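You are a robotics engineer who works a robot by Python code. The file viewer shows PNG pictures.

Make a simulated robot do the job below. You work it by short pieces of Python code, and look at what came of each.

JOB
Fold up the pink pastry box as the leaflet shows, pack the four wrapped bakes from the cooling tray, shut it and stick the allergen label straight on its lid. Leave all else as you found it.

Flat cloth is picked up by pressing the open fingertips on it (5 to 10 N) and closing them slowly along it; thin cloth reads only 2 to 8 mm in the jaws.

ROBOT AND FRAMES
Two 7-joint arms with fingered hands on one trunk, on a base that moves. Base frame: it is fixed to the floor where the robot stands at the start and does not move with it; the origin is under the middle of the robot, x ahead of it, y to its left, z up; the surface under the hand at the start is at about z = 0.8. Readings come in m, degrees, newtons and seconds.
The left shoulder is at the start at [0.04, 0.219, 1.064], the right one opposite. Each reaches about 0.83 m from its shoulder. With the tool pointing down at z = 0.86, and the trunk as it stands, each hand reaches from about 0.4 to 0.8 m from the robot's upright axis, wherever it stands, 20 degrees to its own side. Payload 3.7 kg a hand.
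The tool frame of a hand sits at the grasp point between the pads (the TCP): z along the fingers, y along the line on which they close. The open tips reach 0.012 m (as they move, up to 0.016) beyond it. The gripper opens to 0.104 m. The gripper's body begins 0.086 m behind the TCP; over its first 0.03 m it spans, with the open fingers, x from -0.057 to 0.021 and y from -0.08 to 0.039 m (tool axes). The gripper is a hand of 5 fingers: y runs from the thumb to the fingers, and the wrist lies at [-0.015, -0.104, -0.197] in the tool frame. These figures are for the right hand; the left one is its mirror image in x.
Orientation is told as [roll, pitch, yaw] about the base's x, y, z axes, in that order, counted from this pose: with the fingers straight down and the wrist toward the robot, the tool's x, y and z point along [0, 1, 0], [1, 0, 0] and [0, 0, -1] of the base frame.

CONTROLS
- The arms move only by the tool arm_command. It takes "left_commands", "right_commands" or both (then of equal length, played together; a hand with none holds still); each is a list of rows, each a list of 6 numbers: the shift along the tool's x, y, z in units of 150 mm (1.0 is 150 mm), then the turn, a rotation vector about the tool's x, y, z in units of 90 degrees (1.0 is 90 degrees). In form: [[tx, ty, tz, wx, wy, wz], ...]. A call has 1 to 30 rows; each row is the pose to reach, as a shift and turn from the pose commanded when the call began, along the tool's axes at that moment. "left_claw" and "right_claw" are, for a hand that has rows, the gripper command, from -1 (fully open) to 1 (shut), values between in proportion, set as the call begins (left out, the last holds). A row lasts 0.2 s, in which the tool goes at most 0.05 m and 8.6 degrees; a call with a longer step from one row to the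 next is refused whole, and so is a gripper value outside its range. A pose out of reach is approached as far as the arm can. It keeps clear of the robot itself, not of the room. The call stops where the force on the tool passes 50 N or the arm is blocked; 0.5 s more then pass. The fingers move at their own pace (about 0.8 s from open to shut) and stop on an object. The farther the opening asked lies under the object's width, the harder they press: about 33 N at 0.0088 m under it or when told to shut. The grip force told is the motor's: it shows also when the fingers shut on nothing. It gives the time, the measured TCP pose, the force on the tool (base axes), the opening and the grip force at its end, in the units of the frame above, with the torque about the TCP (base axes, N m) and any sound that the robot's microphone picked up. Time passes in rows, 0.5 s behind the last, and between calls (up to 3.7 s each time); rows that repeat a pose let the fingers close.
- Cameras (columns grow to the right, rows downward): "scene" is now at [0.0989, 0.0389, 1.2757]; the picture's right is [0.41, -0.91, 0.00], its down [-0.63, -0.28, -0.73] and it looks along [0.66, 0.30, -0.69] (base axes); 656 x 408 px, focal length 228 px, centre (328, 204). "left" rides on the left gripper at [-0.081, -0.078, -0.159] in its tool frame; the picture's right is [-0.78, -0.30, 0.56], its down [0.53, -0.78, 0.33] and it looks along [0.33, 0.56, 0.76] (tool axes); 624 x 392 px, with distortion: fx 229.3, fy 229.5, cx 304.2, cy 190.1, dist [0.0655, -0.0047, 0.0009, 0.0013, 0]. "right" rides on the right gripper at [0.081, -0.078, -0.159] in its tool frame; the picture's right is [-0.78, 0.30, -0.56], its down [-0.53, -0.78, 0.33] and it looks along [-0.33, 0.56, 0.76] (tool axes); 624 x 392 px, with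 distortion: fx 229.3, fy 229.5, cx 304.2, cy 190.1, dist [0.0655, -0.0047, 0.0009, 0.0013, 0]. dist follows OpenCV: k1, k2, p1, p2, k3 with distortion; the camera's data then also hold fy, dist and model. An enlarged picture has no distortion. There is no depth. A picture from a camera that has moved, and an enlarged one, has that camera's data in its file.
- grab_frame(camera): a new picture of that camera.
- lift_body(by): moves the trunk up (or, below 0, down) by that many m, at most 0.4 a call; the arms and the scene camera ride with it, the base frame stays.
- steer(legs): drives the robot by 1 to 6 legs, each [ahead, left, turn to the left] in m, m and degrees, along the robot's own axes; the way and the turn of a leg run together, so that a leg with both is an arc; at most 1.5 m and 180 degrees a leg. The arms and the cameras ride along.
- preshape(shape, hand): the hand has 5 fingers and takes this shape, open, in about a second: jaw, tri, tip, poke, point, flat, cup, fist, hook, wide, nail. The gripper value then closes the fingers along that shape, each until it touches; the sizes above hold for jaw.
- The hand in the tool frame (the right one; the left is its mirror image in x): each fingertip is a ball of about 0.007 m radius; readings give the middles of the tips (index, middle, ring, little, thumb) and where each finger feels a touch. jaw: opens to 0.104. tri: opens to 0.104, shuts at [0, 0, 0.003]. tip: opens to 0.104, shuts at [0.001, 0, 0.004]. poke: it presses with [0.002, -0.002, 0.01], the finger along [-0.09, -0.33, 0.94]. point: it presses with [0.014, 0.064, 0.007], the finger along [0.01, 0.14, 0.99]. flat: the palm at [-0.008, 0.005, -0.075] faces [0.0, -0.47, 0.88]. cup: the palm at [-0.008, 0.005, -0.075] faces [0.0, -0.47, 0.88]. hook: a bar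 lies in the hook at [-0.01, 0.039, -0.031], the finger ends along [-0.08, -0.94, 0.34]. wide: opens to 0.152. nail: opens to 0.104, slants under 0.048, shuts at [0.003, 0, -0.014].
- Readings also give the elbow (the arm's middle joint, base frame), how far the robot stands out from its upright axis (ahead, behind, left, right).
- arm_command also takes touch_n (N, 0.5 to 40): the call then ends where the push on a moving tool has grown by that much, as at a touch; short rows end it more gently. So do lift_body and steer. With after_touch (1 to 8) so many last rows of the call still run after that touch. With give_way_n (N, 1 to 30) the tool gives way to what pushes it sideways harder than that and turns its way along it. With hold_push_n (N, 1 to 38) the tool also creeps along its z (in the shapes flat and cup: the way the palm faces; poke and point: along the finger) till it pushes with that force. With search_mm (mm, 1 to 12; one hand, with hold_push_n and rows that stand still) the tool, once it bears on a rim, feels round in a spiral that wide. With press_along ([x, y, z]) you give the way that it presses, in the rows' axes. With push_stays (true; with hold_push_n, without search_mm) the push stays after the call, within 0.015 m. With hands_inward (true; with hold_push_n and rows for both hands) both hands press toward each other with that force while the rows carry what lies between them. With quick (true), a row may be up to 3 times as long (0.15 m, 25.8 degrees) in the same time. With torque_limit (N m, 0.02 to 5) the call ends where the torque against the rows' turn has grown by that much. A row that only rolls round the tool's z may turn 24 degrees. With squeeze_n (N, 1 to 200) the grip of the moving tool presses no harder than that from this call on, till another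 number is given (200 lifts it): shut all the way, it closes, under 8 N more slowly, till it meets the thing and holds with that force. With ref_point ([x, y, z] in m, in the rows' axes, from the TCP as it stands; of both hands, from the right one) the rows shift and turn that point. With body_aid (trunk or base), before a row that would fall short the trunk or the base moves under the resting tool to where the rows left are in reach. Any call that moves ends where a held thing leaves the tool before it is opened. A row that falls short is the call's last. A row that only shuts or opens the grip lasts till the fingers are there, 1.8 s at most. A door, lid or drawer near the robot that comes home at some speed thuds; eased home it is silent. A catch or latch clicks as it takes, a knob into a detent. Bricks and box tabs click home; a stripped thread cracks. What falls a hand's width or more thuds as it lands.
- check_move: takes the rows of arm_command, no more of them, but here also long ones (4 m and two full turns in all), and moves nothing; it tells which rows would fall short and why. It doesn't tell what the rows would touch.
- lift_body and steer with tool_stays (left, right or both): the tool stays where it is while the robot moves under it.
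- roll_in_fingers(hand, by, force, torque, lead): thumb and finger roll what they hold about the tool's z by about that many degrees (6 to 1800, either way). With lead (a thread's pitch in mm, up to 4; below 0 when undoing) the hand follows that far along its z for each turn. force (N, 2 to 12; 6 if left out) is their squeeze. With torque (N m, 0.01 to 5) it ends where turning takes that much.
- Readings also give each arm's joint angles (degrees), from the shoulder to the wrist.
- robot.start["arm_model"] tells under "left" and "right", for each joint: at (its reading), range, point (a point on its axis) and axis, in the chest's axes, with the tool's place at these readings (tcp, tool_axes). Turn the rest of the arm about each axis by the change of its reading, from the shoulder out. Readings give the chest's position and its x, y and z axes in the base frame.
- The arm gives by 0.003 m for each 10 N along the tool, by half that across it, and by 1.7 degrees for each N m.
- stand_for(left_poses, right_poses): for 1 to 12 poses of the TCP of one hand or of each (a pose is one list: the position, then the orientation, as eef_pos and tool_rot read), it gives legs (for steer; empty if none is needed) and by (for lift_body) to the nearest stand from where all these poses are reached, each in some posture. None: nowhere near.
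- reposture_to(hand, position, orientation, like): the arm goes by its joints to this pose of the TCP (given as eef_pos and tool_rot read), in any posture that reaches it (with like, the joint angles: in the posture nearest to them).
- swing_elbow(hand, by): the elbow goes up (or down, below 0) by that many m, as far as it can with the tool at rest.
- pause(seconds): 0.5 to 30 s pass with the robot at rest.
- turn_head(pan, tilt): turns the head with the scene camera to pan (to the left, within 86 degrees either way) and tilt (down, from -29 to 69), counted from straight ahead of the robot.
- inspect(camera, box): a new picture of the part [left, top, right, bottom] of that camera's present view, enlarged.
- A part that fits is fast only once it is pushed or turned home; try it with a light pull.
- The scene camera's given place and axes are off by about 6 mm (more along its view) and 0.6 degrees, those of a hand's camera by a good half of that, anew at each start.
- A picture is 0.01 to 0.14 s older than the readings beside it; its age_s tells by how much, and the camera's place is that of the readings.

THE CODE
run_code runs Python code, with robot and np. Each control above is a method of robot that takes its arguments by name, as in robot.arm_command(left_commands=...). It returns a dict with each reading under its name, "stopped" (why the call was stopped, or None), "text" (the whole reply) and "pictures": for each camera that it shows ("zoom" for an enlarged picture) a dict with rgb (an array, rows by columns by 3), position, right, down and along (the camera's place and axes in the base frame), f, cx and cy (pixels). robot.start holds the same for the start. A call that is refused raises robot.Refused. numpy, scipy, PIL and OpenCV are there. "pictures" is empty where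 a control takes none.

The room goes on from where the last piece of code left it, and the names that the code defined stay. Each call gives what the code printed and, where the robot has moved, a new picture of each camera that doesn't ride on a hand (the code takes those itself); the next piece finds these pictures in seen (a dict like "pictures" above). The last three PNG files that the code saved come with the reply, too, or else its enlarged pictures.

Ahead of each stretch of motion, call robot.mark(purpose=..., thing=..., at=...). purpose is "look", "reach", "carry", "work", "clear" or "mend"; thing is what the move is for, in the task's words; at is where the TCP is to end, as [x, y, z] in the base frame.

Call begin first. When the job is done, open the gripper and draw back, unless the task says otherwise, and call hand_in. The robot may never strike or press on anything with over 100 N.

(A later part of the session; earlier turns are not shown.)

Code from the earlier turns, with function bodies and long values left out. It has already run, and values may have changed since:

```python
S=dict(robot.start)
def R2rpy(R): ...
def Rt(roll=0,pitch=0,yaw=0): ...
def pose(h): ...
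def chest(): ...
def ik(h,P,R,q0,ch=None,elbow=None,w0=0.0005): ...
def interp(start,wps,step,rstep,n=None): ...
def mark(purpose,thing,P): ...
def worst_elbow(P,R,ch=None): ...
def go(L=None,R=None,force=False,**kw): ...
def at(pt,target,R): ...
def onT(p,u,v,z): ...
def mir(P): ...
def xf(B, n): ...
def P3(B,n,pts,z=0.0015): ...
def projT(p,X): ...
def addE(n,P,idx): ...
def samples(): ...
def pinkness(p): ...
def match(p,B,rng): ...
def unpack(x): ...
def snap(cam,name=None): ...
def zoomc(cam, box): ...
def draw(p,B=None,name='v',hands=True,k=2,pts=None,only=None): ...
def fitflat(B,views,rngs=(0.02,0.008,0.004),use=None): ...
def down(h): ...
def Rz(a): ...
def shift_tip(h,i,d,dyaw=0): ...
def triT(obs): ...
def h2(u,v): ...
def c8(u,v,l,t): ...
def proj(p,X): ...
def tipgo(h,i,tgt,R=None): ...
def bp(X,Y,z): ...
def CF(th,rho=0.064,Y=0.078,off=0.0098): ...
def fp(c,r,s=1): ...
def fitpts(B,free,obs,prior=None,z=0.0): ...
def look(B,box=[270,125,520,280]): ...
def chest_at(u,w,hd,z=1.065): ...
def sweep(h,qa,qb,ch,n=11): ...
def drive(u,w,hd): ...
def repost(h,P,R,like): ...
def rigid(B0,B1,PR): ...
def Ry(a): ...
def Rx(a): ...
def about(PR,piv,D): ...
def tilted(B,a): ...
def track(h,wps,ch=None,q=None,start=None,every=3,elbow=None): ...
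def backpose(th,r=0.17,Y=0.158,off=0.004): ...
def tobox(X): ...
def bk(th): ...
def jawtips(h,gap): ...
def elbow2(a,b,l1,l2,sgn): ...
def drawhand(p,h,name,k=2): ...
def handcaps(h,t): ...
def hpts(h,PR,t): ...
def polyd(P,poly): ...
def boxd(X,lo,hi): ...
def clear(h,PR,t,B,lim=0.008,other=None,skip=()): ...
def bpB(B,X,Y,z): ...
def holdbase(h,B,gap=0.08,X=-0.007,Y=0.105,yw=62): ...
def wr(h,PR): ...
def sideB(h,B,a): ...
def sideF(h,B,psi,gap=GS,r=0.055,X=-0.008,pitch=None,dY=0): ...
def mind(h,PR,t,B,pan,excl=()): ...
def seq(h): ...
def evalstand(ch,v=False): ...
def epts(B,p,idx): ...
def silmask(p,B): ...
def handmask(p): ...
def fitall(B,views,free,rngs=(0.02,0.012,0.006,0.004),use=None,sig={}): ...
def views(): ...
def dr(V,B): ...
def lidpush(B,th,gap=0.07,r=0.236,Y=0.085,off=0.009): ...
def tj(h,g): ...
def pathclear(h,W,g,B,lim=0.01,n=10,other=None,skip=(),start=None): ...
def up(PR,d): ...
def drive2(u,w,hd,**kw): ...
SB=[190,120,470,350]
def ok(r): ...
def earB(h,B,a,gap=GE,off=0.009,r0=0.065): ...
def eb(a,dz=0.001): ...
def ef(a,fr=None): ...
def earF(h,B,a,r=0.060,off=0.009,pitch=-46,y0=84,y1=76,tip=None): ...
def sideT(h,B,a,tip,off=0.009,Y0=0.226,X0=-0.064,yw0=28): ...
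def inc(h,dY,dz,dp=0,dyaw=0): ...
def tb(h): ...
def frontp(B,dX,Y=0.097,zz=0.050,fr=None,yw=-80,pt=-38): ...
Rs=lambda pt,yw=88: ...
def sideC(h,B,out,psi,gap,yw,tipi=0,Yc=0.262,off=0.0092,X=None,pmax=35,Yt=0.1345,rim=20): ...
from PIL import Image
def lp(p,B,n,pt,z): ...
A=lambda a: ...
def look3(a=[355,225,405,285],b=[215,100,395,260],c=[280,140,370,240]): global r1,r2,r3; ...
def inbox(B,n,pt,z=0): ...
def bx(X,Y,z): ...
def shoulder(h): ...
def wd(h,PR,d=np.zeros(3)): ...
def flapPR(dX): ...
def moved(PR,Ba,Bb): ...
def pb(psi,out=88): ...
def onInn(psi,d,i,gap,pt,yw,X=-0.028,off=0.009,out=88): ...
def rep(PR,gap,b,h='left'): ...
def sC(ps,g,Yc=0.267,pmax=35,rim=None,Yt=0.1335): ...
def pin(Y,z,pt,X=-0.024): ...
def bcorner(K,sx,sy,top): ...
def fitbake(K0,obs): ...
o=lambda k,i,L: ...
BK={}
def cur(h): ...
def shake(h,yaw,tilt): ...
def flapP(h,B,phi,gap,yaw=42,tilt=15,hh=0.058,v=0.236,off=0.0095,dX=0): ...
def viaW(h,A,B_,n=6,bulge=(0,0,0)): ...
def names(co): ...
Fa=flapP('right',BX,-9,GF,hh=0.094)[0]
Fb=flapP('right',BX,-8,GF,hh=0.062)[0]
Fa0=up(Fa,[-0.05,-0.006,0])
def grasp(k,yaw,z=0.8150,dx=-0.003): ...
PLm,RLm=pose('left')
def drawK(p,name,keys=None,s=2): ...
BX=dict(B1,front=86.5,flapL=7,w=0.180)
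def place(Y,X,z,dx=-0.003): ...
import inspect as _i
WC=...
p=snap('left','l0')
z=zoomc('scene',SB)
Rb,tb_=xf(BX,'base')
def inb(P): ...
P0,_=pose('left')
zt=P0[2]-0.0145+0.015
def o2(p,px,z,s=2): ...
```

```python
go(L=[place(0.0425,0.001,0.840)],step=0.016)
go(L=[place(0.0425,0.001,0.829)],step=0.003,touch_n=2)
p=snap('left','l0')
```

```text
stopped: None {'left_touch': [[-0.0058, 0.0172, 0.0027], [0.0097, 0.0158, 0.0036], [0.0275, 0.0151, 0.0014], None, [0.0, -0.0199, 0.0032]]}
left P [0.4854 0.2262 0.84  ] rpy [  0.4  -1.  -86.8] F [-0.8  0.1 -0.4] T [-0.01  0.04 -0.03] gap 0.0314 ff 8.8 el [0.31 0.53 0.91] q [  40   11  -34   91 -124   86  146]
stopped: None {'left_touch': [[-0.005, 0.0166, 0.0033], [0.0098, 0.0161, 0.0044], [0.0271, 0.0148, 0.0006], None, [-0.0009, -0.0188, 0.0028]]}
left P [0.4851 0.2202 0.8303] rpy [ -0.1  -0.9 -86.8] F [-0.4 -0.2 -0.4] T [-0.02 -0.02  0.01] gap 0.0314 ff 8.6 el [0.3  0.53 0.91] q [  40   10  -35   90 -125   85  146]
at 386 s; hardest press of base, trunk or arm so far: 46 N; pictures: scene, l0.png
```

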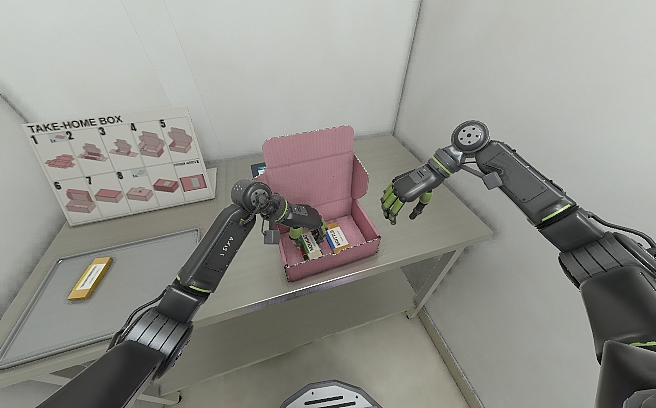

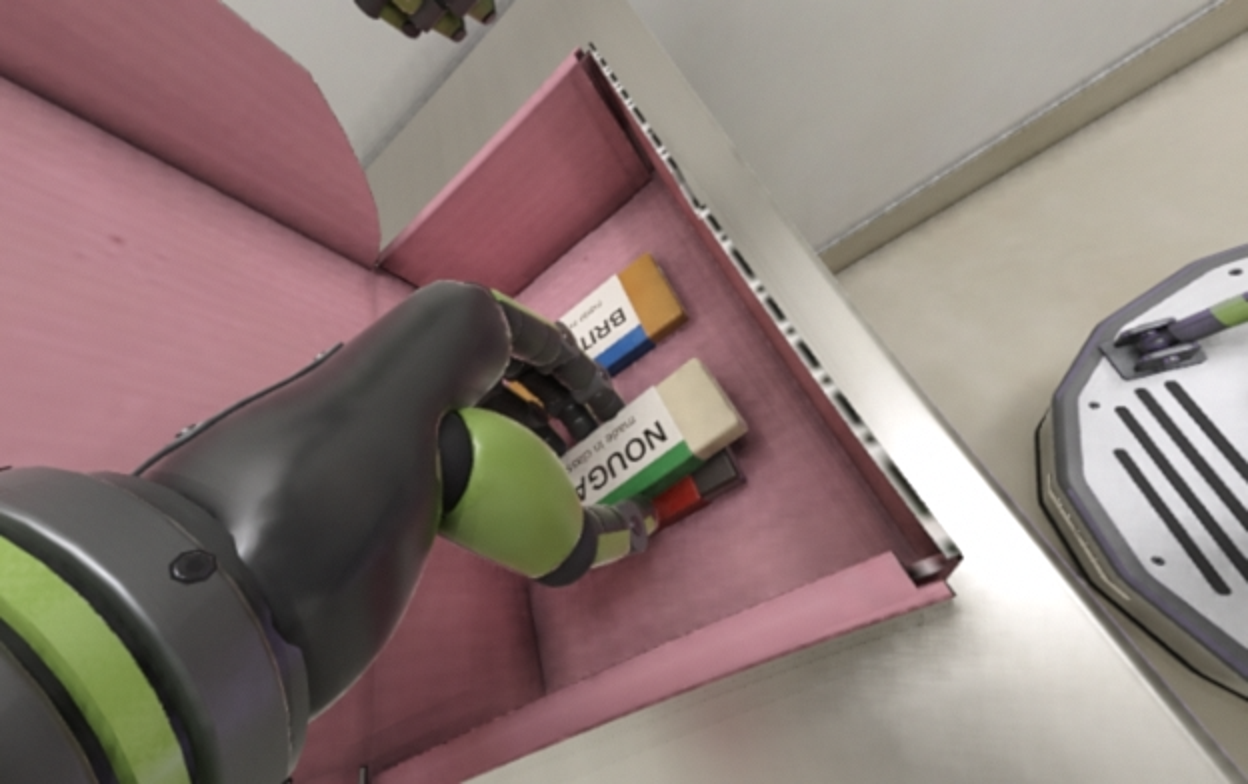

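```python
go(L=[up(cur('left'),-0.0055)],step=0.002,touch_n=1.5)
```

```text
stopped: stopped in row 3 (left hand): the force on the tool changed by as much as was asked; the commanded pose now lies on the row's line, as far along as the tool got {'left_touch': [[-0.0054, 0.017, 0.0039], [0.0102, 0.0162, 0.0045], [0.0268, 0.0139, -0.0004], None, [-0.0004, -0.0195, 0.0029]]}
left P [0.4847 0.221  0.8303] rpy [ -0.2  -0.9 -86.8] F [-1.  -0.7 -1.3] T [-0.03 -0.01  0.01] gap 0.0318 ff 8.7 el [0.3  0.53 0.91] q [  40   10  -35   90 -125   85  146]
at 387 s; hardest press of base, trunk or arm so far: 46 N; pictures: scene
```

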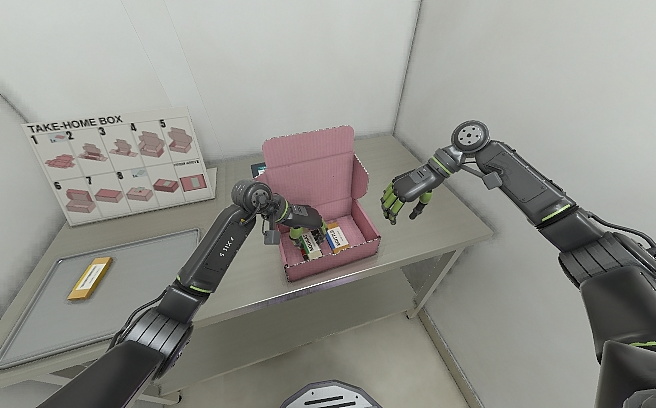

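```python
K=BK['short']
def graspS(roll,dx=-0.003,z=0.8155,yaw=-101.75):
    R=Rt(roll,-1,yaw); d=np.array([np.cos(np.radians(K[2])),np.sin(np.radians(K[2])),0])
    return (np.array([K[0],K[1],z])+d*dx,R)
for r in (0,8,12,16,-8):
    G=graspS(r); print(r,wd('left',G),np.round(wr('left',G),3),np.round((tj('left',0.04)@G[1].T+G[0])[:,2],4))
print(shoulder('left'))
EX=[place(0.0425,0.001,0.885),place(0.075,-0.012,0.905),place(0.14,-0.028,0.912)]
for r in (12,16):
    G=graspS(r,-0.006)
    W=EX+[(np.array([0.48,0.55,0.895]),Rt(r/2,-1,-95)),up(G,[-0.005,-0.01,0.035]),G]
    go(L=W,check=True)
```

```text
0 0.636 [0.595 0.871 1.011] [0.8124 0.812  0.816  0.8307 0.8124]
8 0.619 [0.568 0.877 1.011] [0.8116 0.8135 0.8198 0.8364 0.8124]
12 0.61 [0.555 0.879 1.009] [0.8112 0.8143 0.8217 0.8392 0.8125]
16 0.603 [0.542 0.882 1.007] [0.8108 0.8152 0.8235 0.8418 0.8125]
-8 0.656 [0.622 0.865 1.007] [0.8132 0.8105 0.8122 0.8246 0.8124]
[0.0878 0.5101 1.1437]
17 every row is in reach
left fingertips at the last pose, as now bent (base frame): [[0.298, 0.878, 0.808], [0.314, 0.881, 0.81], [0.33, 0.884, 0.818], [0.342, 0.887, 0.833], [0.299, 0.926, 0.808]]
17 every row is in reach
left fingertips at the last pose, as now bent (base frame): [[0.299, 0.878, 0.808], [0.314, 0.881, 0.811], [0.33, 0.884, 0.82], [0.341, 0.887, 0.836], [0.3, 0.926, 0.808]]
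at 387 s; hardest press of base, trunk or arm so far: 46 N; pictures: scene
```

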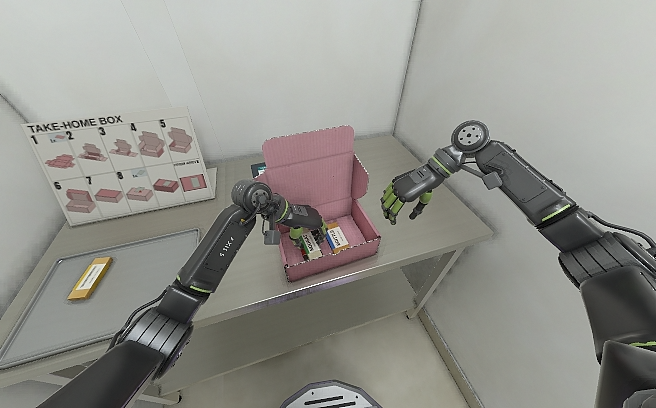

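```python
G=graspS(13,-0.006)
mark('clear','nougat',EX[0][0])
go(L=[cur('left')],lg=0.048,hold=1)
go(L=[up(cur('left'),0.03)],step=0.02)
mark('reach','shortbread',G[0])
go(L=EX+[(np.array([0.48,0.55,0.895]),Rt(7,-1,-95)),up(G,[-0.004,-0.006,0.035])],lg=0.058,step=0.04)
p=snap('left','l0'); drawK(p,'l.png',['short'])
z=zoomc('scene',SB); Image.fromarray(z['rgb']).save('a.png')
```

```text
stopped: None {'left_mean force': [0.26, -0.12, 0.07], 'right_mean force': [-0.13, 0.15, -0.09]}
left P [0.4847 0.2213 0.8302] rpy [ -0.1  -0.9 -86.8] F [ 0.  -0.3  0.4] T [ 0.    0.01 -0.04] gap 0.0474 ff 0.0 el [0.3  0.53 0.91] q [  40   10  -35   90 -125   85  146]
left P [0.4848 0.2225 0.8586] rpy [ -0.1  -0.9 -86.8] F [-1.2  0.1  0.2] T [-0.01 -0.03  0.04] gap 0.0474 ff 0.2 el [0.32 0.52 0.92] q [  42   10  -34   92 -124   88  149]
left P [0.5535 0.7654 0.8454] rpy [  12.8   -1.5 -101.6] F [-0.8  0.2 -0.4] T [ 0.01 -0.01  0.02] gap 0.0579 ff 0.1 el [0.29 0.74 1.04] q [ 51  54 -16  35 -96 106  55]
at 393 s; hardest press of base, trunk or arm so far: 46 N; pictures: scene, l0.png, l.png, a.png
```

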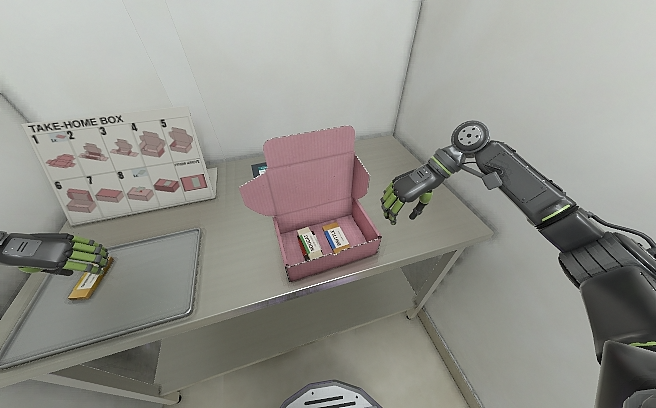

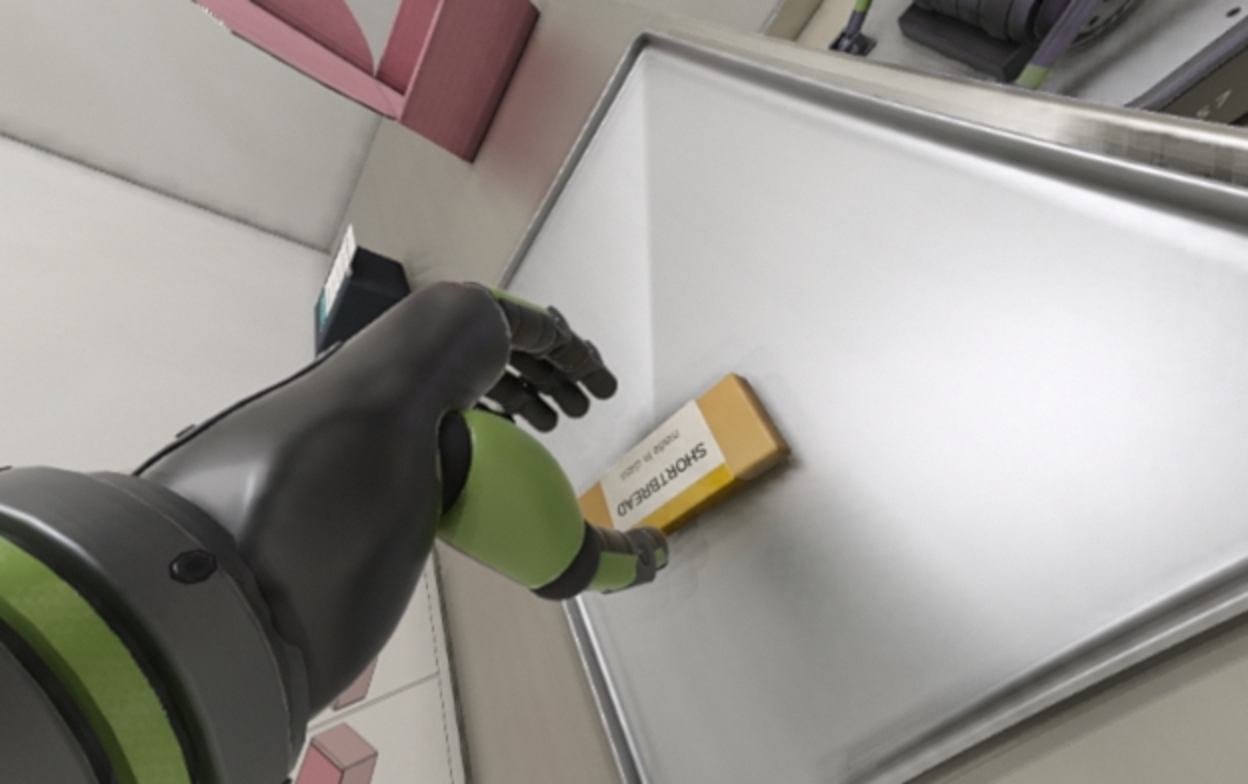

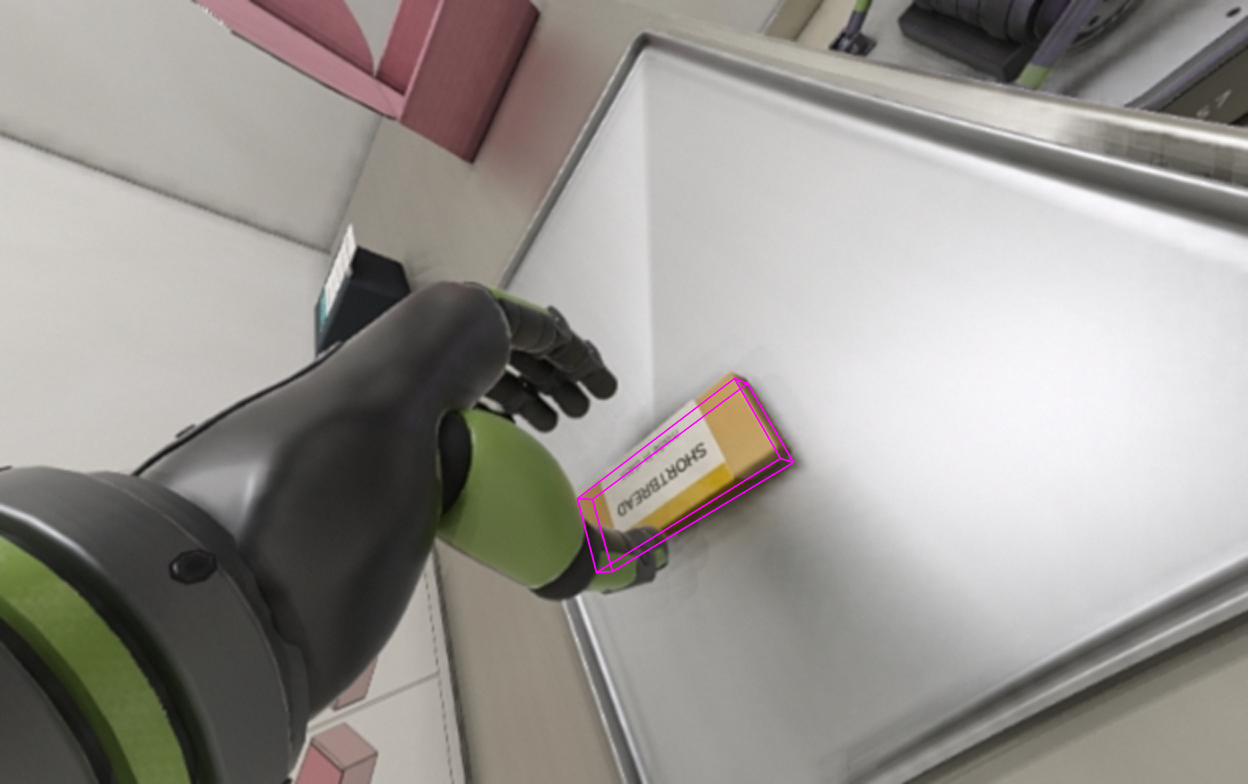

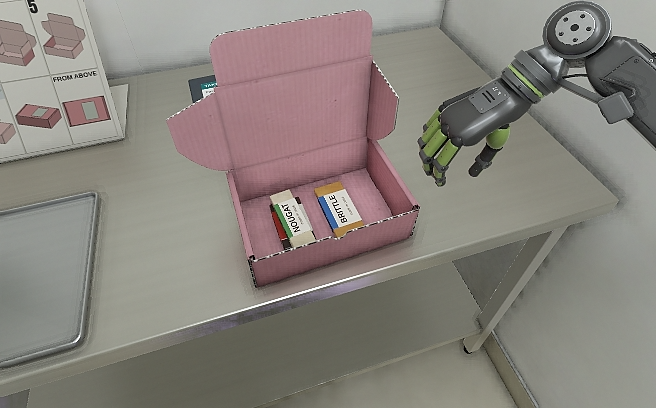

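```python
G2=up(G,[-0.001,-0.0025,0.001])
go(L=[up(G2,0.008)],step=0.012)
go(L=[G2],step=0.004,touch_n=4)
go(L=[cur('left')],lg=0,squeeze_n=9,hold=3)
p=snap('left','l0')
def place2(Y,X,z,roll=13):
    R=Rz(BX['yaw'])@Rt(roll,-1,-90); return (bpB(BX,X,Y,z),R)
P0,R_=cur('left')
WC=[up((P0,R_),[-0.004,-0.004,0.03]),(np.array([0.53,0.68,0.885]),Rt(13,-1,-99)),(np.array([0.475,0.47,0.905]),Rt(13,-1,-92)),place2(0.14,-0.015,0.916),place2(0.03,-0.008,0.908),place2(-0.034,-0.005,0.885)]
pathclear('left',WC+[place2(-0.034,-0.005,0.83)],0.039,BX,0.012,n=30,skip=('bakes',),other=('right',pose('right'),tj('right',0.04)))
go(L=WC+[place2(-0.034,-0.005,0.83)],check=True)
```

```text
left P [0.5552 0.7645 0.8266] rpy [  13.3   -1.  -102.1] F [-0.6  0.4  0. ] T [ 0.01  0.02 -0.02] gap 0.0579 ff 0.1 el [0.29 0.73 1.04] q [ 51  53 -17  33 -97 103  52]
stopped: None {'left_touch': [None, None, None, None, [-0.004, -0.0413, 0.0117]]}
left P [0.5535 0.7655 0.8164] rpy [  12.7   -0.9 -101.5] F [0.1 0.2 0.2] T [0.01 0.02 0.01] gap 0.0579 ff 0.1 el [0.29 0.73 1.04] q [ 51  53 -18  31 -97 103  51]
stopped: None {'left_mean force': [-0.09, -0.21, 1.43], 'left_touch': [[-0.0065, 0.0217, 0.0082], [0.0115, 0.0182, 0.0039], [0.0267, 0.0174, 0.0057], None, [-0.0001, -0.0221, 0.0031]], 'right_mean force': [0.21, 0.1, -0.04]}
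left P [0.5547 0.7651 0.8176] rpy [  12.8   -1.  -101.6] F [0.7 0.7 3.2] T [-0.06  0.03 -0.07] gap 0.034 ff 8.7 el [0.29 0.73 1.03] q [ 51  53 -18  31 -97 103  51]
19 every row is in reach
left fingertips at the last pose, as now bent (base frame): [[0.423, 0.261, 0.823], [0.438, 0.268, 0.827], [0.451, 0.277, 0.835], [0.463, 0.281, 0.85], [0.41, 0.312, 0.825]]
at 397 s; hardest press of base, trunk or arm so far: 46 N; pictures: scene, l0.png
```

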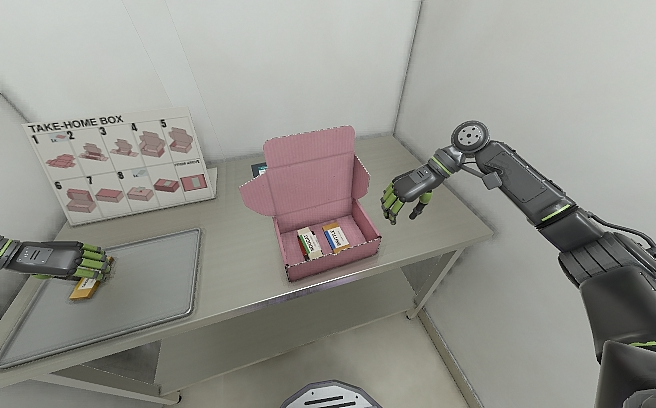

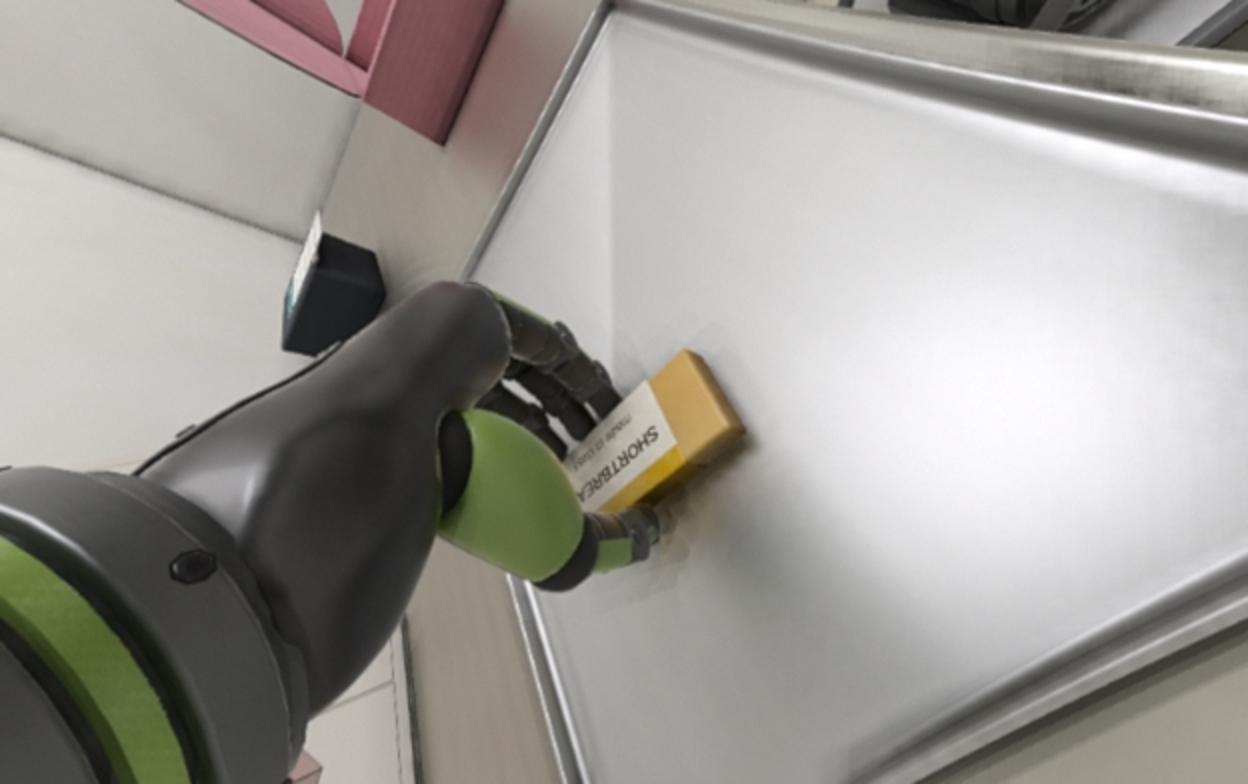

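```python
mark('carry','shortbread',place2(-0.034,-0.005,0.83)[0])
go(L=WC,step=0.035,rstep=7)
p=snap('left','l0')
z=zoomc('scene',SB); Image.fromarray(z['rgb']).save('a.png')
```

```text
stopped: None {'left_touch': [[-0.0055, 0.0185, 0.0033], [0.0108, 0.0181, 0.0039], [0.0285, 0.0169, 0.0078], None, [0.0007, -0.0219, 0.0028]]}
left P [0.4863 0.1431 0.8841] rpy [ 13.   -0.4 -86.9] F [-0.6  0.7  0. ] T [-0.04 -0.01 -0.02] gap 0.0334 ff 9.1 el [0.33 0.48 0.94] q [  48    4  -46   92 -136   81  156]
at 402 s; hardest press of base, trunk or arm so far: 46 N; pictures: scene, l0.png, a.png
```

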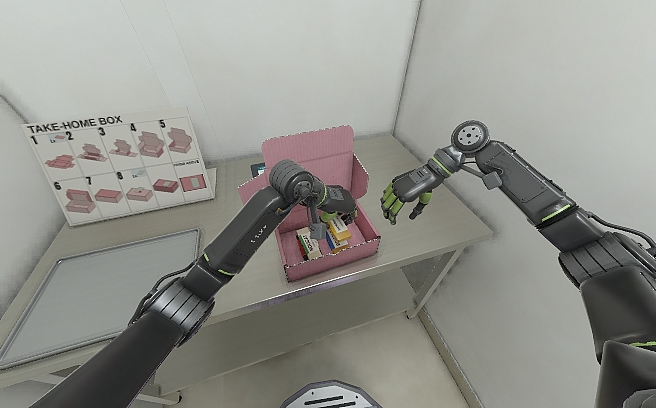

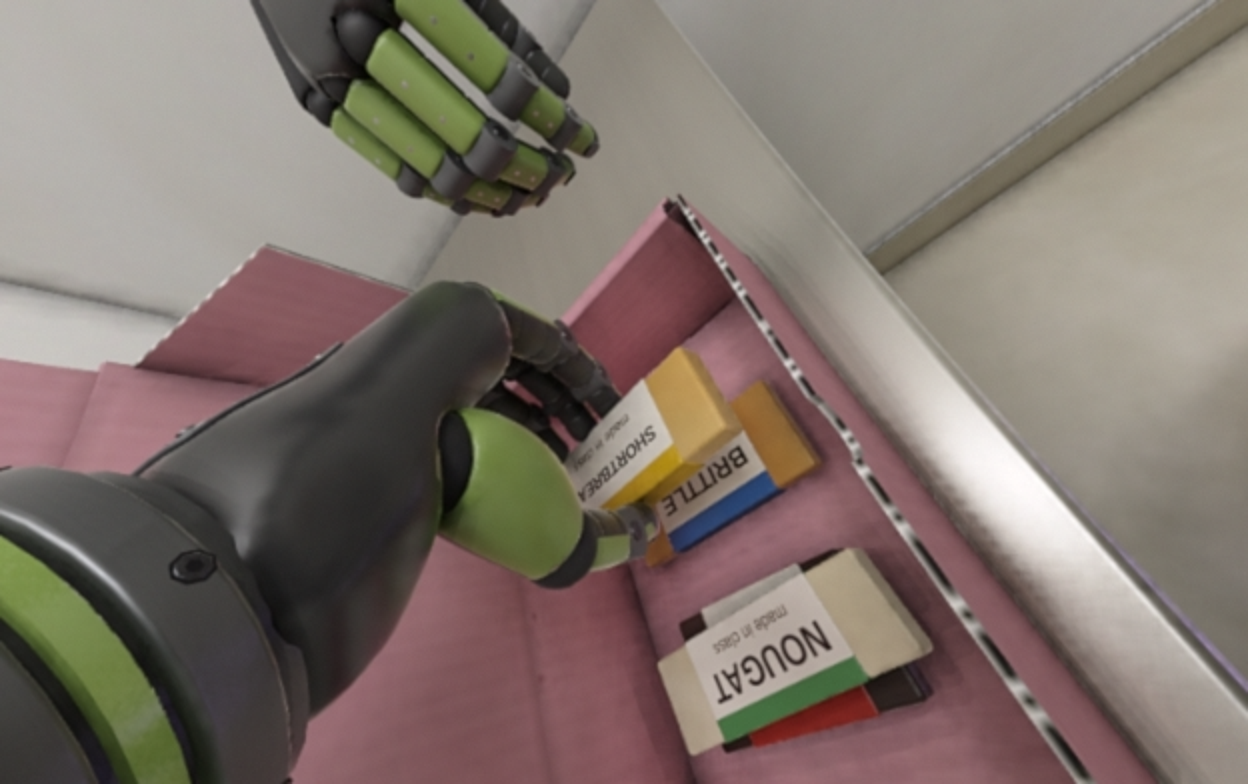

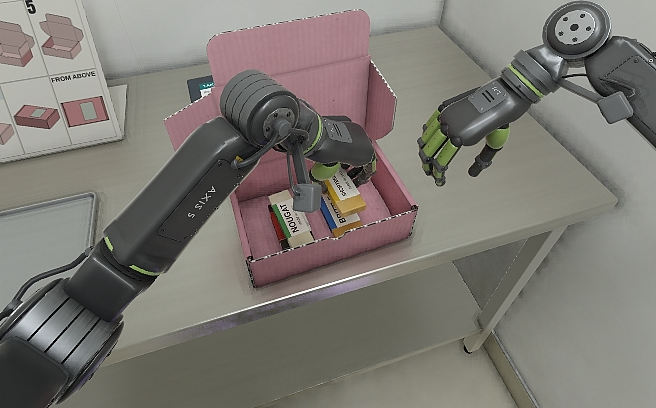

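```python
P0,_=pose('left'); zt=P0[2]+0.002
for px in ((682,347),(731,418)): print('sh',inb(o2(p,px,zt)))
for px in ((762,380),(821,461),(646,562)): print('bt',inb(o2(p,px,0.816)))
for px in ((852,547),(930,648),(657,660),(692,754)): print('ng',inb(o2(p,px,0.831)))
print(inb(P0))
```

```text
sh [-0.0553 -0.0554  0.0846]
sh [-0.0592 -0.0203  0.0846]
bt [-0.0522 -0.0601  0.0145]
bt [-0.0552 -0.0136  0.0145]
bt [ 0.0551 -0.014   0.0145]
ng [-0.0523  0.0214  0.0295]
ng [-0.0564  0.0542  0.0295]
ng [0.0552 0.0298 0.0295]
ng [0.052  0.0642 0.0295]
[-0.0046 -0.0367  0.0826]
at 402 s; hardest press of base, trunk or arm so far: 46 N; pictures: none, as the robot has not moved
```

```python
go(L=[place2(-0.036,-0.001,0.837)],step=0.016)
go(L=[place2(-0.036,-0.001,0.824)],step=0.003,touch_n=2)
p=snap('left','l0')
```

```text
stopped: None {'left_touch': [[-0.0056, 0.0177, 0.0037], [0.0109, 0.0179, 0.0038], [0.029, 0.0173, 0.0081], None, [0.0011, -0.0219, 0.0028]]}
left P [0.4891 0.1462 0.8359] rpy [ 13.3  -1.2 -86.8] F [ 0.2 -0.5 -0.7] T [ 0.    0.   -0.03] gap 0.0332 ff 9.2 el [0.31 0.49 0.92] q [  44    5  -47   89 -138   74  152]
stopped: stopped in row 5 (left hand): the force on the tool changed by as much as was asked; the commanded pose now lies on the row's line, as far along as the tool got {'left_touch': [[-0.0058, 0.0183, 0.0042], [0.0108, 0.0169, 0.0031], [0.0273, 0.0169, 0.007], None, [-0.0005, -0.0221, 0.0034]]}
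left P [0.4893 0.1451 0.827 ] rpy [ 13.3  -1.1 -86.9] F [ 0.2 -0.1  0.9] T [-0.01 -0.05 -0.03] gap 0.0337 ff 8.5 el [0.31 0.49 0.92] q [  43    5  -48   89 -138   74  151]
at 405 s; hardest press of base, trunk or arm so far: 46 N; pictures: scene, l0.png
```

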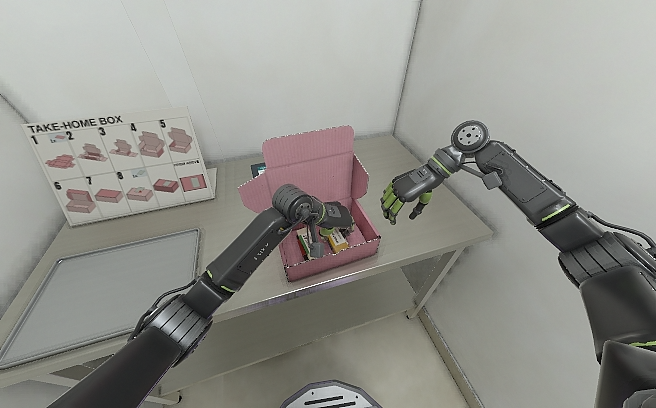

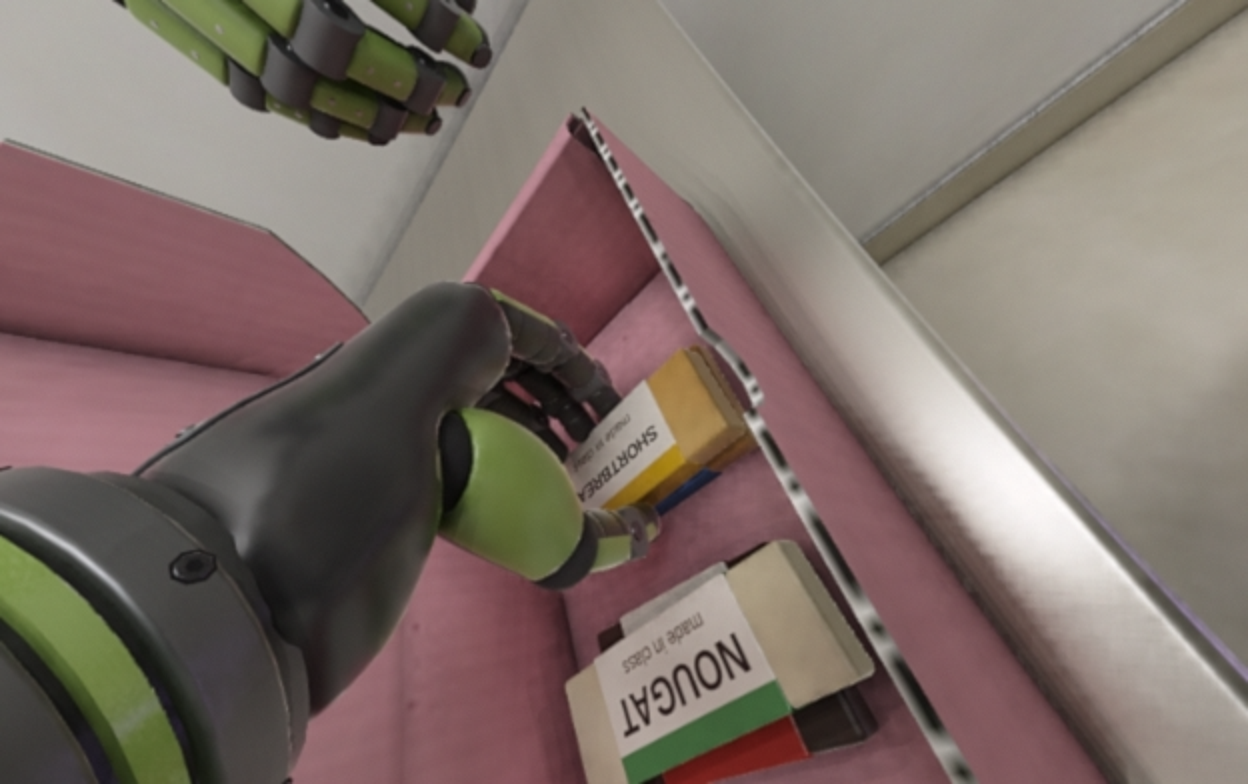

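```python
import linecache
print(np.round(PLm,4),R2rpy(RLm),inb(PLm))
print(np.round(Fa0[0],4),np.round(Fa[0],4),np.round(Fb[0],4))
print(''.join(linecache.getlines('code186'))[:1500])
for X,roll in ((-0.05,0),(-0.052,-8),(-0.055,-12),(-0.055,-18)):
    H=(bpB(BX,X,-0.1215,0.835),Rz(BX['yaw'])@Rt(roll,0,90))
    print(X,roll,np.round(wr('right',H),3),np.round(worst_elbow(*H),3))
    for lid in (3,10): print('   ',lid,clear('right',H,tj('right',0.036),dict(BX,lid=lid),lim=0.015,skip=('base','table','outR','innR','rimR','earFR','earBR')))
```

```text
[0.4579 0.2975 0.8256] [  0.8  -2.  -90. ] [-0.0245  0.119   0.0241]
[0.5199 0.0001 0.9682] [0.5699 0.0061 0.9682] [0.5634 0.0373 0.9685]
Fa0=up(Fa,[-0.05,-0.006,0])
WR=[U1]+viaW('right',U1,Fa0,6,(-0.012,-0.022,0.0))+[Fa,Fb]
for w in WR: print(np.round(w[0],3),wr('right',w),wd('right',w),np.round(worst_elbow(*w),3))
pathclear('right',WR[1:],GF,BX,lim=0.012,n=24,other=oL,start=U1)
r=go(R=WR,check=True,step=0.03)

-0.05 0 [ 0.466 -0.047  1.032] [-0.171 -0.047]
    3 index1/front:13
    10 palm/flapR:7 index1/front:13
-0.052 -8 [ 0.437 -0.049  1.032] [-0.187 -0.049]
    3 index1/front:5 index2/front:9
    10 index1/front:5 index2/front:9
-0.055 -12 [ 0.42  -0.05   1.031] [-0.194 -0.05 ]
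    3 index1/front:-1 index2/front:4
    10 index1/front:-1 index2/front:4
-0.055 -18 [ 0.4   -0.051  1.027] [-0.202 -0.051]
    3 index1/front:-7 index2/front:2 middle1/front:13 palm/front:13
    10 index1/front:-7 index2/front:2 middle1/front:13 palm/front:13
at 405 s; hardest press of base, trunk or arm so far: 46 N; pictures: none, as the robot has not moved
```

```python
GF=0.08; tF=tj('left',GF)
HR=(bpB(BX,-0.052,-0.1215,0.832),Rz(BX['yaw'])@Rt(0,0,90))
P0,R_=cur('left')
U1=up((P0,R_),[-0.002,0.003,0.055]); U2=place2(0.03,-0.02,0.908); U3=place2(0.14,-0.03,0.915)
FaL=flapP('left',BX,BX['flapL']-10,GF,hh=0.094)[0]; FbL=flapP('left',BX,BX['flapL']-9,GF,hh=0.062)[0]; Fa0L=up(FaL,[-0.05,0.004,0])
WL=[U2,U3]+viaW('left',U3,Fa0L,6,(-0.018,0.025,0.0))+[FaL,FbL]
for w in WL: print(np.round(w[0],3),np.round(wr('left',w),3),wd('left',w))
pathclear('left',WL,GF,BX,lim=0.012,n=30,start=U1,skip=('bakes',))
WR=[up(HR,[0,-0.004,0.075]),up(HR,0.05),HR]
pathclear('right',WR,0.039,BX,lim=0.01,n=12,skip=('base','table'))
SW=[flapP('left',dict(BX,lid=5),phi,GF,hh=0.055,off=0.006)[0] for phi in (15,45,75,100,124)]
go(L=[U1]+WL+SW,check=True); go(R=WR,check=True)
for PR,phi in zip(SW,(15,45,75,100,121)): print(phi,clear('left',PR,tF,dict(BX,lid=5,flapL=phi),lim=0.015,other=('right',HR,tj('right',0.008))))
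```

```text
[0.467 0.209 0.908] [0.432 0.314 1.101] 0.398
[0.451 0.318 0.915] [0.416 0.424 1.108] 0.34
[0.44  0.287 0.931] [0.384 0.432 1.091] 0.31
[0.445 0.273 0.953] [0.355 0.438 1.074] 0.284
[0.46  0.275 0.975] [0.33  0.437 1.057] 0.267
[0.478 0.293 0.988] [0.31 0.43 1.04] 0.257
[0.493 0.323 0.987] [0.294 0.417 1.023] 0.256
[0.497 0.36  0.969] [0.28  0.4   1.006] 0.26
[0.547 0.356 0.969] [0.33  0.396 1.006] 0.301
[0.546 0.324 0.969] [0.329 0.365 1.006] 0.313
l 29 [0.546 0.324 0.969] ring2/flapL:4 little2/flapL:8 middle2/flapL:8 index2/flapL:9
Traceback (most recent call last):
  File "code222", line 13, in <module>
    go(L=[U1]+WL+SW,check=True); go(R=WR,check=True)
    ~~^^^^^^^^^^^^^^^^^^^^^^^^^
  File "code16", line 12, in go
    return _go(L,R,**kw)
  File "code13", line 38, in go
    r=robot.check_move(**a); print(n,r['text']); return r
Refused: the rows must be a list of 1 to 30 entries
at 405 s; hardest press of base, trunk or arm so far: 46 N; pictures: none, as the robot has not moved
```

```python
U3=place2(0.125,-0.025,0.914)
WL=[U2,U3,Fa0L,FaL,FbL]
print([wd('left',w) for w in interp(U1,WL,0.03,7,20)])
pathclear('left',WL,GF,BX,lim=0.015,n=30,start=U1,skip=('bakes',))
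go(L=[U1]+WL+SW,check=True,step=0.05,rstep=9); go(R=WR,check=True)
for PR,phi in zip(SW,(15,45,75,100,121)): print(phi,clear('left',PR,tF,dict(BX,lid=5,flapL=phi),lim=0.015,other=('right',HR,tj('right',0.008))))
```

```text
[0.415, 0.386, 0.363, 0.347, 0.339, 0.329, 0.32, 0.311, 0.302, 0.294, 0.285, 0.277, 0.27, 0.264, 0.261, 0.259, 0.258, 0.26, 0.291, 0.313]
l 14 [0.474 0.328 0.938] little1/flapL:13
l 15 [0.476 0.33  0.94 ] ring1/flapL:13 little2/flapL:15 ring2/flapL:15
l 16 [0.478 0.333 0.943] ring1/flapL:10 ring2/flapL:12 little2/flapL:15
l 17 [0.48  0.336 0.946] ring2/flapL:13 ring1/flapL:14
l 18 [0.482 0.338 0.948] ring2/flapL:14 middle1/flapL:15
l 19 [0.484 0.341 0.951] ring2/flapL:14
l 29 [0.546 0.324 0.969] ring2/flapL:4 little2/flapL:8 middle2/flapL:8 index2/flapL:9
26 left hand would fall short: row 14, 15, 16, 17, 18, 19, 20, 21, 22, 23, 24, 25, 26 (row 14: the arm would meet the robot's body; short by 0.003 m and 6.0 degrees; another posture of the arm reaches the last pose; with body_aid the robot looks for a place from which the rows are in reach)
left fingertips at the last pose, as now bent (base frame): [[0.409, 0.388, 0.973], [0.405, 0.389, 0.957], [0.396, 0.388, 0.942], [0.382, 0.395, 0.93], [0.389, 0.343, 0.968]]
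4 every row is in reach
right fingertips at the last pose, as now bent (base frame): [[0.391, 0.211, 0.827], [0.407, 0.217, 0.827], [0.423, 0.223, 0.831], [0.435, 0.231, 0.844], [0.416, 0.162, 0.829]]
15 ring2/flapL:-7 middle2/flapL:-4 index2/flapL:-2 little2/flapL:9 index1/flapL:14
45 index2/flapL:-3 middle2/flapL:-3 ring2/flapL:-3 little2/flapL:11
75 index2/flapL:-5 middle2/flapL:-3 ring2/flapL:2
100 index2/flapL:-6 middle2/flapL:-3 ring2/flapL:4
121 index2/flapL:-8 middle2/flapL:-6 ring2/flapL:2
at 405 s; hardest press of base, trunk or arm so far: 46 N; pictures: scene
```

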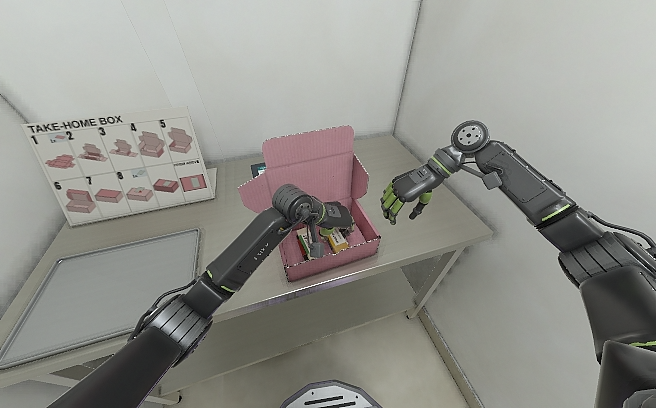

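```python
print(np.round(chest()[0],3))
for yaw in (42,60):
    for nm,PR in (('Fa',flapP('left',BX,-3,GF,yaw=yaw,hh=0.094)[0]),('end',flapP('left',dict(BX,lid=5),124,GF,yaw=yaw,hh=0.053,off=0.006)[0])):
        print(yaw,nm,np.round(wr('left',PR),3),wd('left',PR))
        for el in ((0.05,0.55,0.85),(0.15,0.75,0.95),(0.2,0.8,1.1)):
            for q0 in ([10,30,-50,120,-130,30,150],[10,30,-50,120,40,-30,-30]):
                q,e1,e2,E_=ik('left',*PR,np.array(q0,float),elbow=np.array(el))
                print('    ',np.round(q),round(e1,4),round(e2,1),np.round(E_,2))
```

```text
[0.014 0.304 1.143]
42 Fa [0.33  0.396 1.006] 0.301
     [  6.   9. -22. 129. -30. -63. 113.] 0.0 0.0 [0.14 0.54 0.83]
     [  6.   9. -22. 129. 150.  63. -67.] 0.0 0.0 [0.14 0.54 0.83]
     [ 19.  29. -40. 129. -28. -76. 137.] 0.0 0.0 [0.22 0.64 0.88]
     [ 18.  29. -40. 129. 152.  76. -43.] 0.0 0.0 [0.22 0.64 0.88]
     [ 31.  39. -55. 129. -25. -82. 151.] 0.0 0.0 [0.26 0.67 0.93]
     [ 31.  38. -55. 129. 155.  82. -29.] 0.0 0.0 [0.26 0.67 0.93]
42 end [0.273 0.275 1.005] 0.33
     [  1. -11. -38. 122. -56. -64. 115.] 0.0 0.0 [0.1  0.44 0.84]
     [  1. -11. -38. 122. 124.  64. -65.] 0.0 0.0 [0.1  0.44 0.84]
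     [ 16.   4. -51. 122. -49. -82. 130.] 0.0 0.0 [0.19 0.5  0.84]
     [ 16.   4. -51. 122. 130.  82. -50.] 0.0 0.0 [0.19 0.5  0.84]
     [ 27.  11. -61. 122. -43. -92. 139.] 0.0 0.0 [0.24 0.53 0.87]
     [ 26.  11. -60. 122. 136.  92. -41.] 0.0 0.0 [0.24 0.53 0.87]
60 Fa [0.344 0.472 1.006] 0.293
     [  6.  33. -20. 131.  -2. -51. 117.] 0.0 0.0 [0.16 0.67 0.88]
     [  1.  -6.   4. 131.  14. -56.  64.] 0.0 0.0 [0.11 0.48 0.83]
     [ 20.  51. -41. 131. -11. -53. 145.] 0.0 0.0 [0.21 0.73 0.95]
     [  2.  18.  -9. 131.   5. -51.  95.] 0.0 0.0 [0.14 0.6  0.84]
     [ 34.  57. -58. 131. -15. -56. 158.] 0.0 0.0 [0.24 0.75 1.  ]
     [  6.  32. -19. 131.  -2. -51. 116.] 0.0 0.0 [0.16 0.67 0.88]
60 end [0.286 0.351 1.005] 0.289
     [  6.   8. -36. 131. -26. -61. 111.] 0.0 0.0 [0.14 0.54 0.83]
     [ -9. -20. -19. 131. -15. -48.  71.] 0.0 0.0 [0.04 0.4  0.85]
     [ 21.  24. -52. 131. -27. -71. 133.] 0.0 0.0 [0.22 0.6  0.87]
     [  6.   8. -36. 131. -26. -61. 111.] 0.0 0.0 [0.14 0.54 0.83]
     [ 33.  31. -64. 131. -25. -77. 146.] 0.0 0.0 [0.27 0.63 0.91]
     [ 17.  21. -48. 131. -27. -69. 129.] 0.0 0.0 [0.21 0.59 0.86]
at 405 s; hardest press of base, trunk or arm so far: 46 N; pictures: none, as the robot has not moved
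```

```python
t0=tj('left',0.0)
def flapQ(B,phi,yaw,pitch=-42,hh=0.057,v=0.236,off=0.0085,roll=0):
    b=dict(B,flapL=phi); c=P3(b,'flapL',(v,0.113+hh),-off)[0]
    return at(t0[0],c,Rz(B['yaw'])@Rt(roll,pitch,yaw))
SEQ=[(-4,-92),(10,-92),(30,-90),(55,-86),(80,-76),(100,-62),(122,-46)]
q=np.array(S['left_joint_angles'] if 'left_joint_angles' in S else [43,5,-48,89,-138,74,151],float)
for phi,yw in SEQ:
    PR=flapQ(dict(BX,lid=5),phi,yw)
    q,e1,e2,E_=ik('left',*PR,q)
    print(phi,np.round(PR[0],3),wd('left',PR),np.round(q),round(e1,4),np.round(E_,2),'|',clear('left',PR,t0,dict(BX,lid=5,flapL=max(phi,7)),lim=0.012,other=('right',HR,tj('right',0.008))))
A1=up(flapQ(BX,-4,-92,hh=0.092),[-0.055,0,0]); A2=flapQ(BX,-4,-92,hh=0.092); A3=flapQ(BX,-4,-92,hh=0.060)
WL=[U2,U3,A1,A2,A3]
pathclear('left',WL,0.01,BX,lim=0.015,n=30,start=U1,skip=('bakes',))
go(L=[U1]+WL+[flapQ(dict(BX,lid=5),*s) for s in SEQ[1:]],check=True,step=0.04,rstep=8)
```

```text
-4 [0.58  0.362 0.956] 0.518 [ 41.  19.   1.  72. -86.  91. 114.] 0.0 [0.32 0.58 0.93] | index1/flapL:5 index2/flapL:7
10 [0.566 0.363 0.956] 0.504 [ 38.  19.   1.  76. -86.  91. 116.] 0.0 [0.31 0.58 0.92] | index1/flapL:-6 index2/flapL:-4 thumb2/flapL:8
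30 [0.547 0.358 0.956] 0.478 [ 34.  19.   3.  85. -87.  88. 120.] 0.0 [0.29 0.58 0.91] | index1/flapL:-7 index2/flapL:-5 middle1/flapL:9 thumb2/flapL:10 middle2/flapL:11
55 [0.526 0.343 0.955] 0.442 [ 28.  18.   3.  95. -90.  84. 126.] 0.0 [0.26 0.58 0.89] | index1/flapL:-8 index2/flapL:-6 middle1/flapL:3 middle2/flapL:5
80 [0.513 0.322 0.955] 0.394 [  21.   14.    3.  108. -101.   76.  135.] 0.0 [0.23 0.57 0.86] | index1/flapL:-9 index2/flapL:-7 middle1/flapL:-1 middle2/flapL:1 ring1/flapL:6 ring2/flapL:8
100 [0.509 0.302 0.955] 0.344 [  14.    7.    2.  119. -121.   69.  146.] 0.0 [0.19 0.53 0.84] | index1/flapL:-9 index2/flapL:-7 middle1/flapL:-4 middle2/flapL:-2 ring1/flapL:3 ring2/flapL:5
122 [0.512 0.281 0.955] 0.311 [   9.   -6.   -3.  127. -149.   65.  154.] 0.0 [0.15 0.47 0.84] | index1/flapL:-9 index2/flapL:-7 middle1/flapL:-6 middle2/flapL:-4 ring1/flapL:-1 ring2/flapL:1
l 17 [0.494 0.352 0.936] little2/flapL:15
l 18 [0.5   0.36  0.939] little1/flapL:7 little2/flapL:7
l 19 [0.506 0.368 0.943] little1/flapL:-1 little2/flapL:0 ring2/flapL:14
l 20 [0.512 0.375 0.946] little1/flapL:-8 little2/flapL:-6 ring1/flapL:8 ring2/flapL:8
l 21 [0.518 0.383 0.95 ] ring1/flapL:1 little1/flapL:2 ring2/flapL:2 little2/flapL:4
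l 22 [0.524 0.391 0.953] ring1/flapL:-1 ring2/flapL:1 middle1/flapL:12 middle2/flapL:14 little1/flapL:15
l 23 [0.531 0.397 0.956] ring1/flapL:7 ring2/flapL:9 middle1/flapL:10 middle2/flapL:12
l 24 [0.545 0.397 0.956] middle1/flapL:4 middle2/flapL:6 ring1/flapL:13 index1/flapL:14
l 25 [0.559 0.397 0.956] index1/flapL:5 index2/flapL:7 middle1/flapL:9 middle2/flapL:11
l 26 [0.573 0.397 0.956] index1/flapL:6 index2/flapL:8
l 27 [0.583 0.394 0.956] index1/flapL:11 index2/flapL:13
l 28 [0.583 0.379 0.956] index1/flapL:7 index2/flapL:9
l 29 [0.583 0.365 0.956] index1/flapL:4 index2/flapL:6
20 every row is in reach
left fingertips at the last pose, as now bent (base frame): [[0.42, 0.408, 0.967], [0.427, 0.424, 0.966], [0.429, 0.441, 0.967], [0.429, 0.459, 0.976], [0.388, 0.43, 0.934]]
at 405 s; hardest press of base, trunk or arm so far: 46 N; pictures: scene
```

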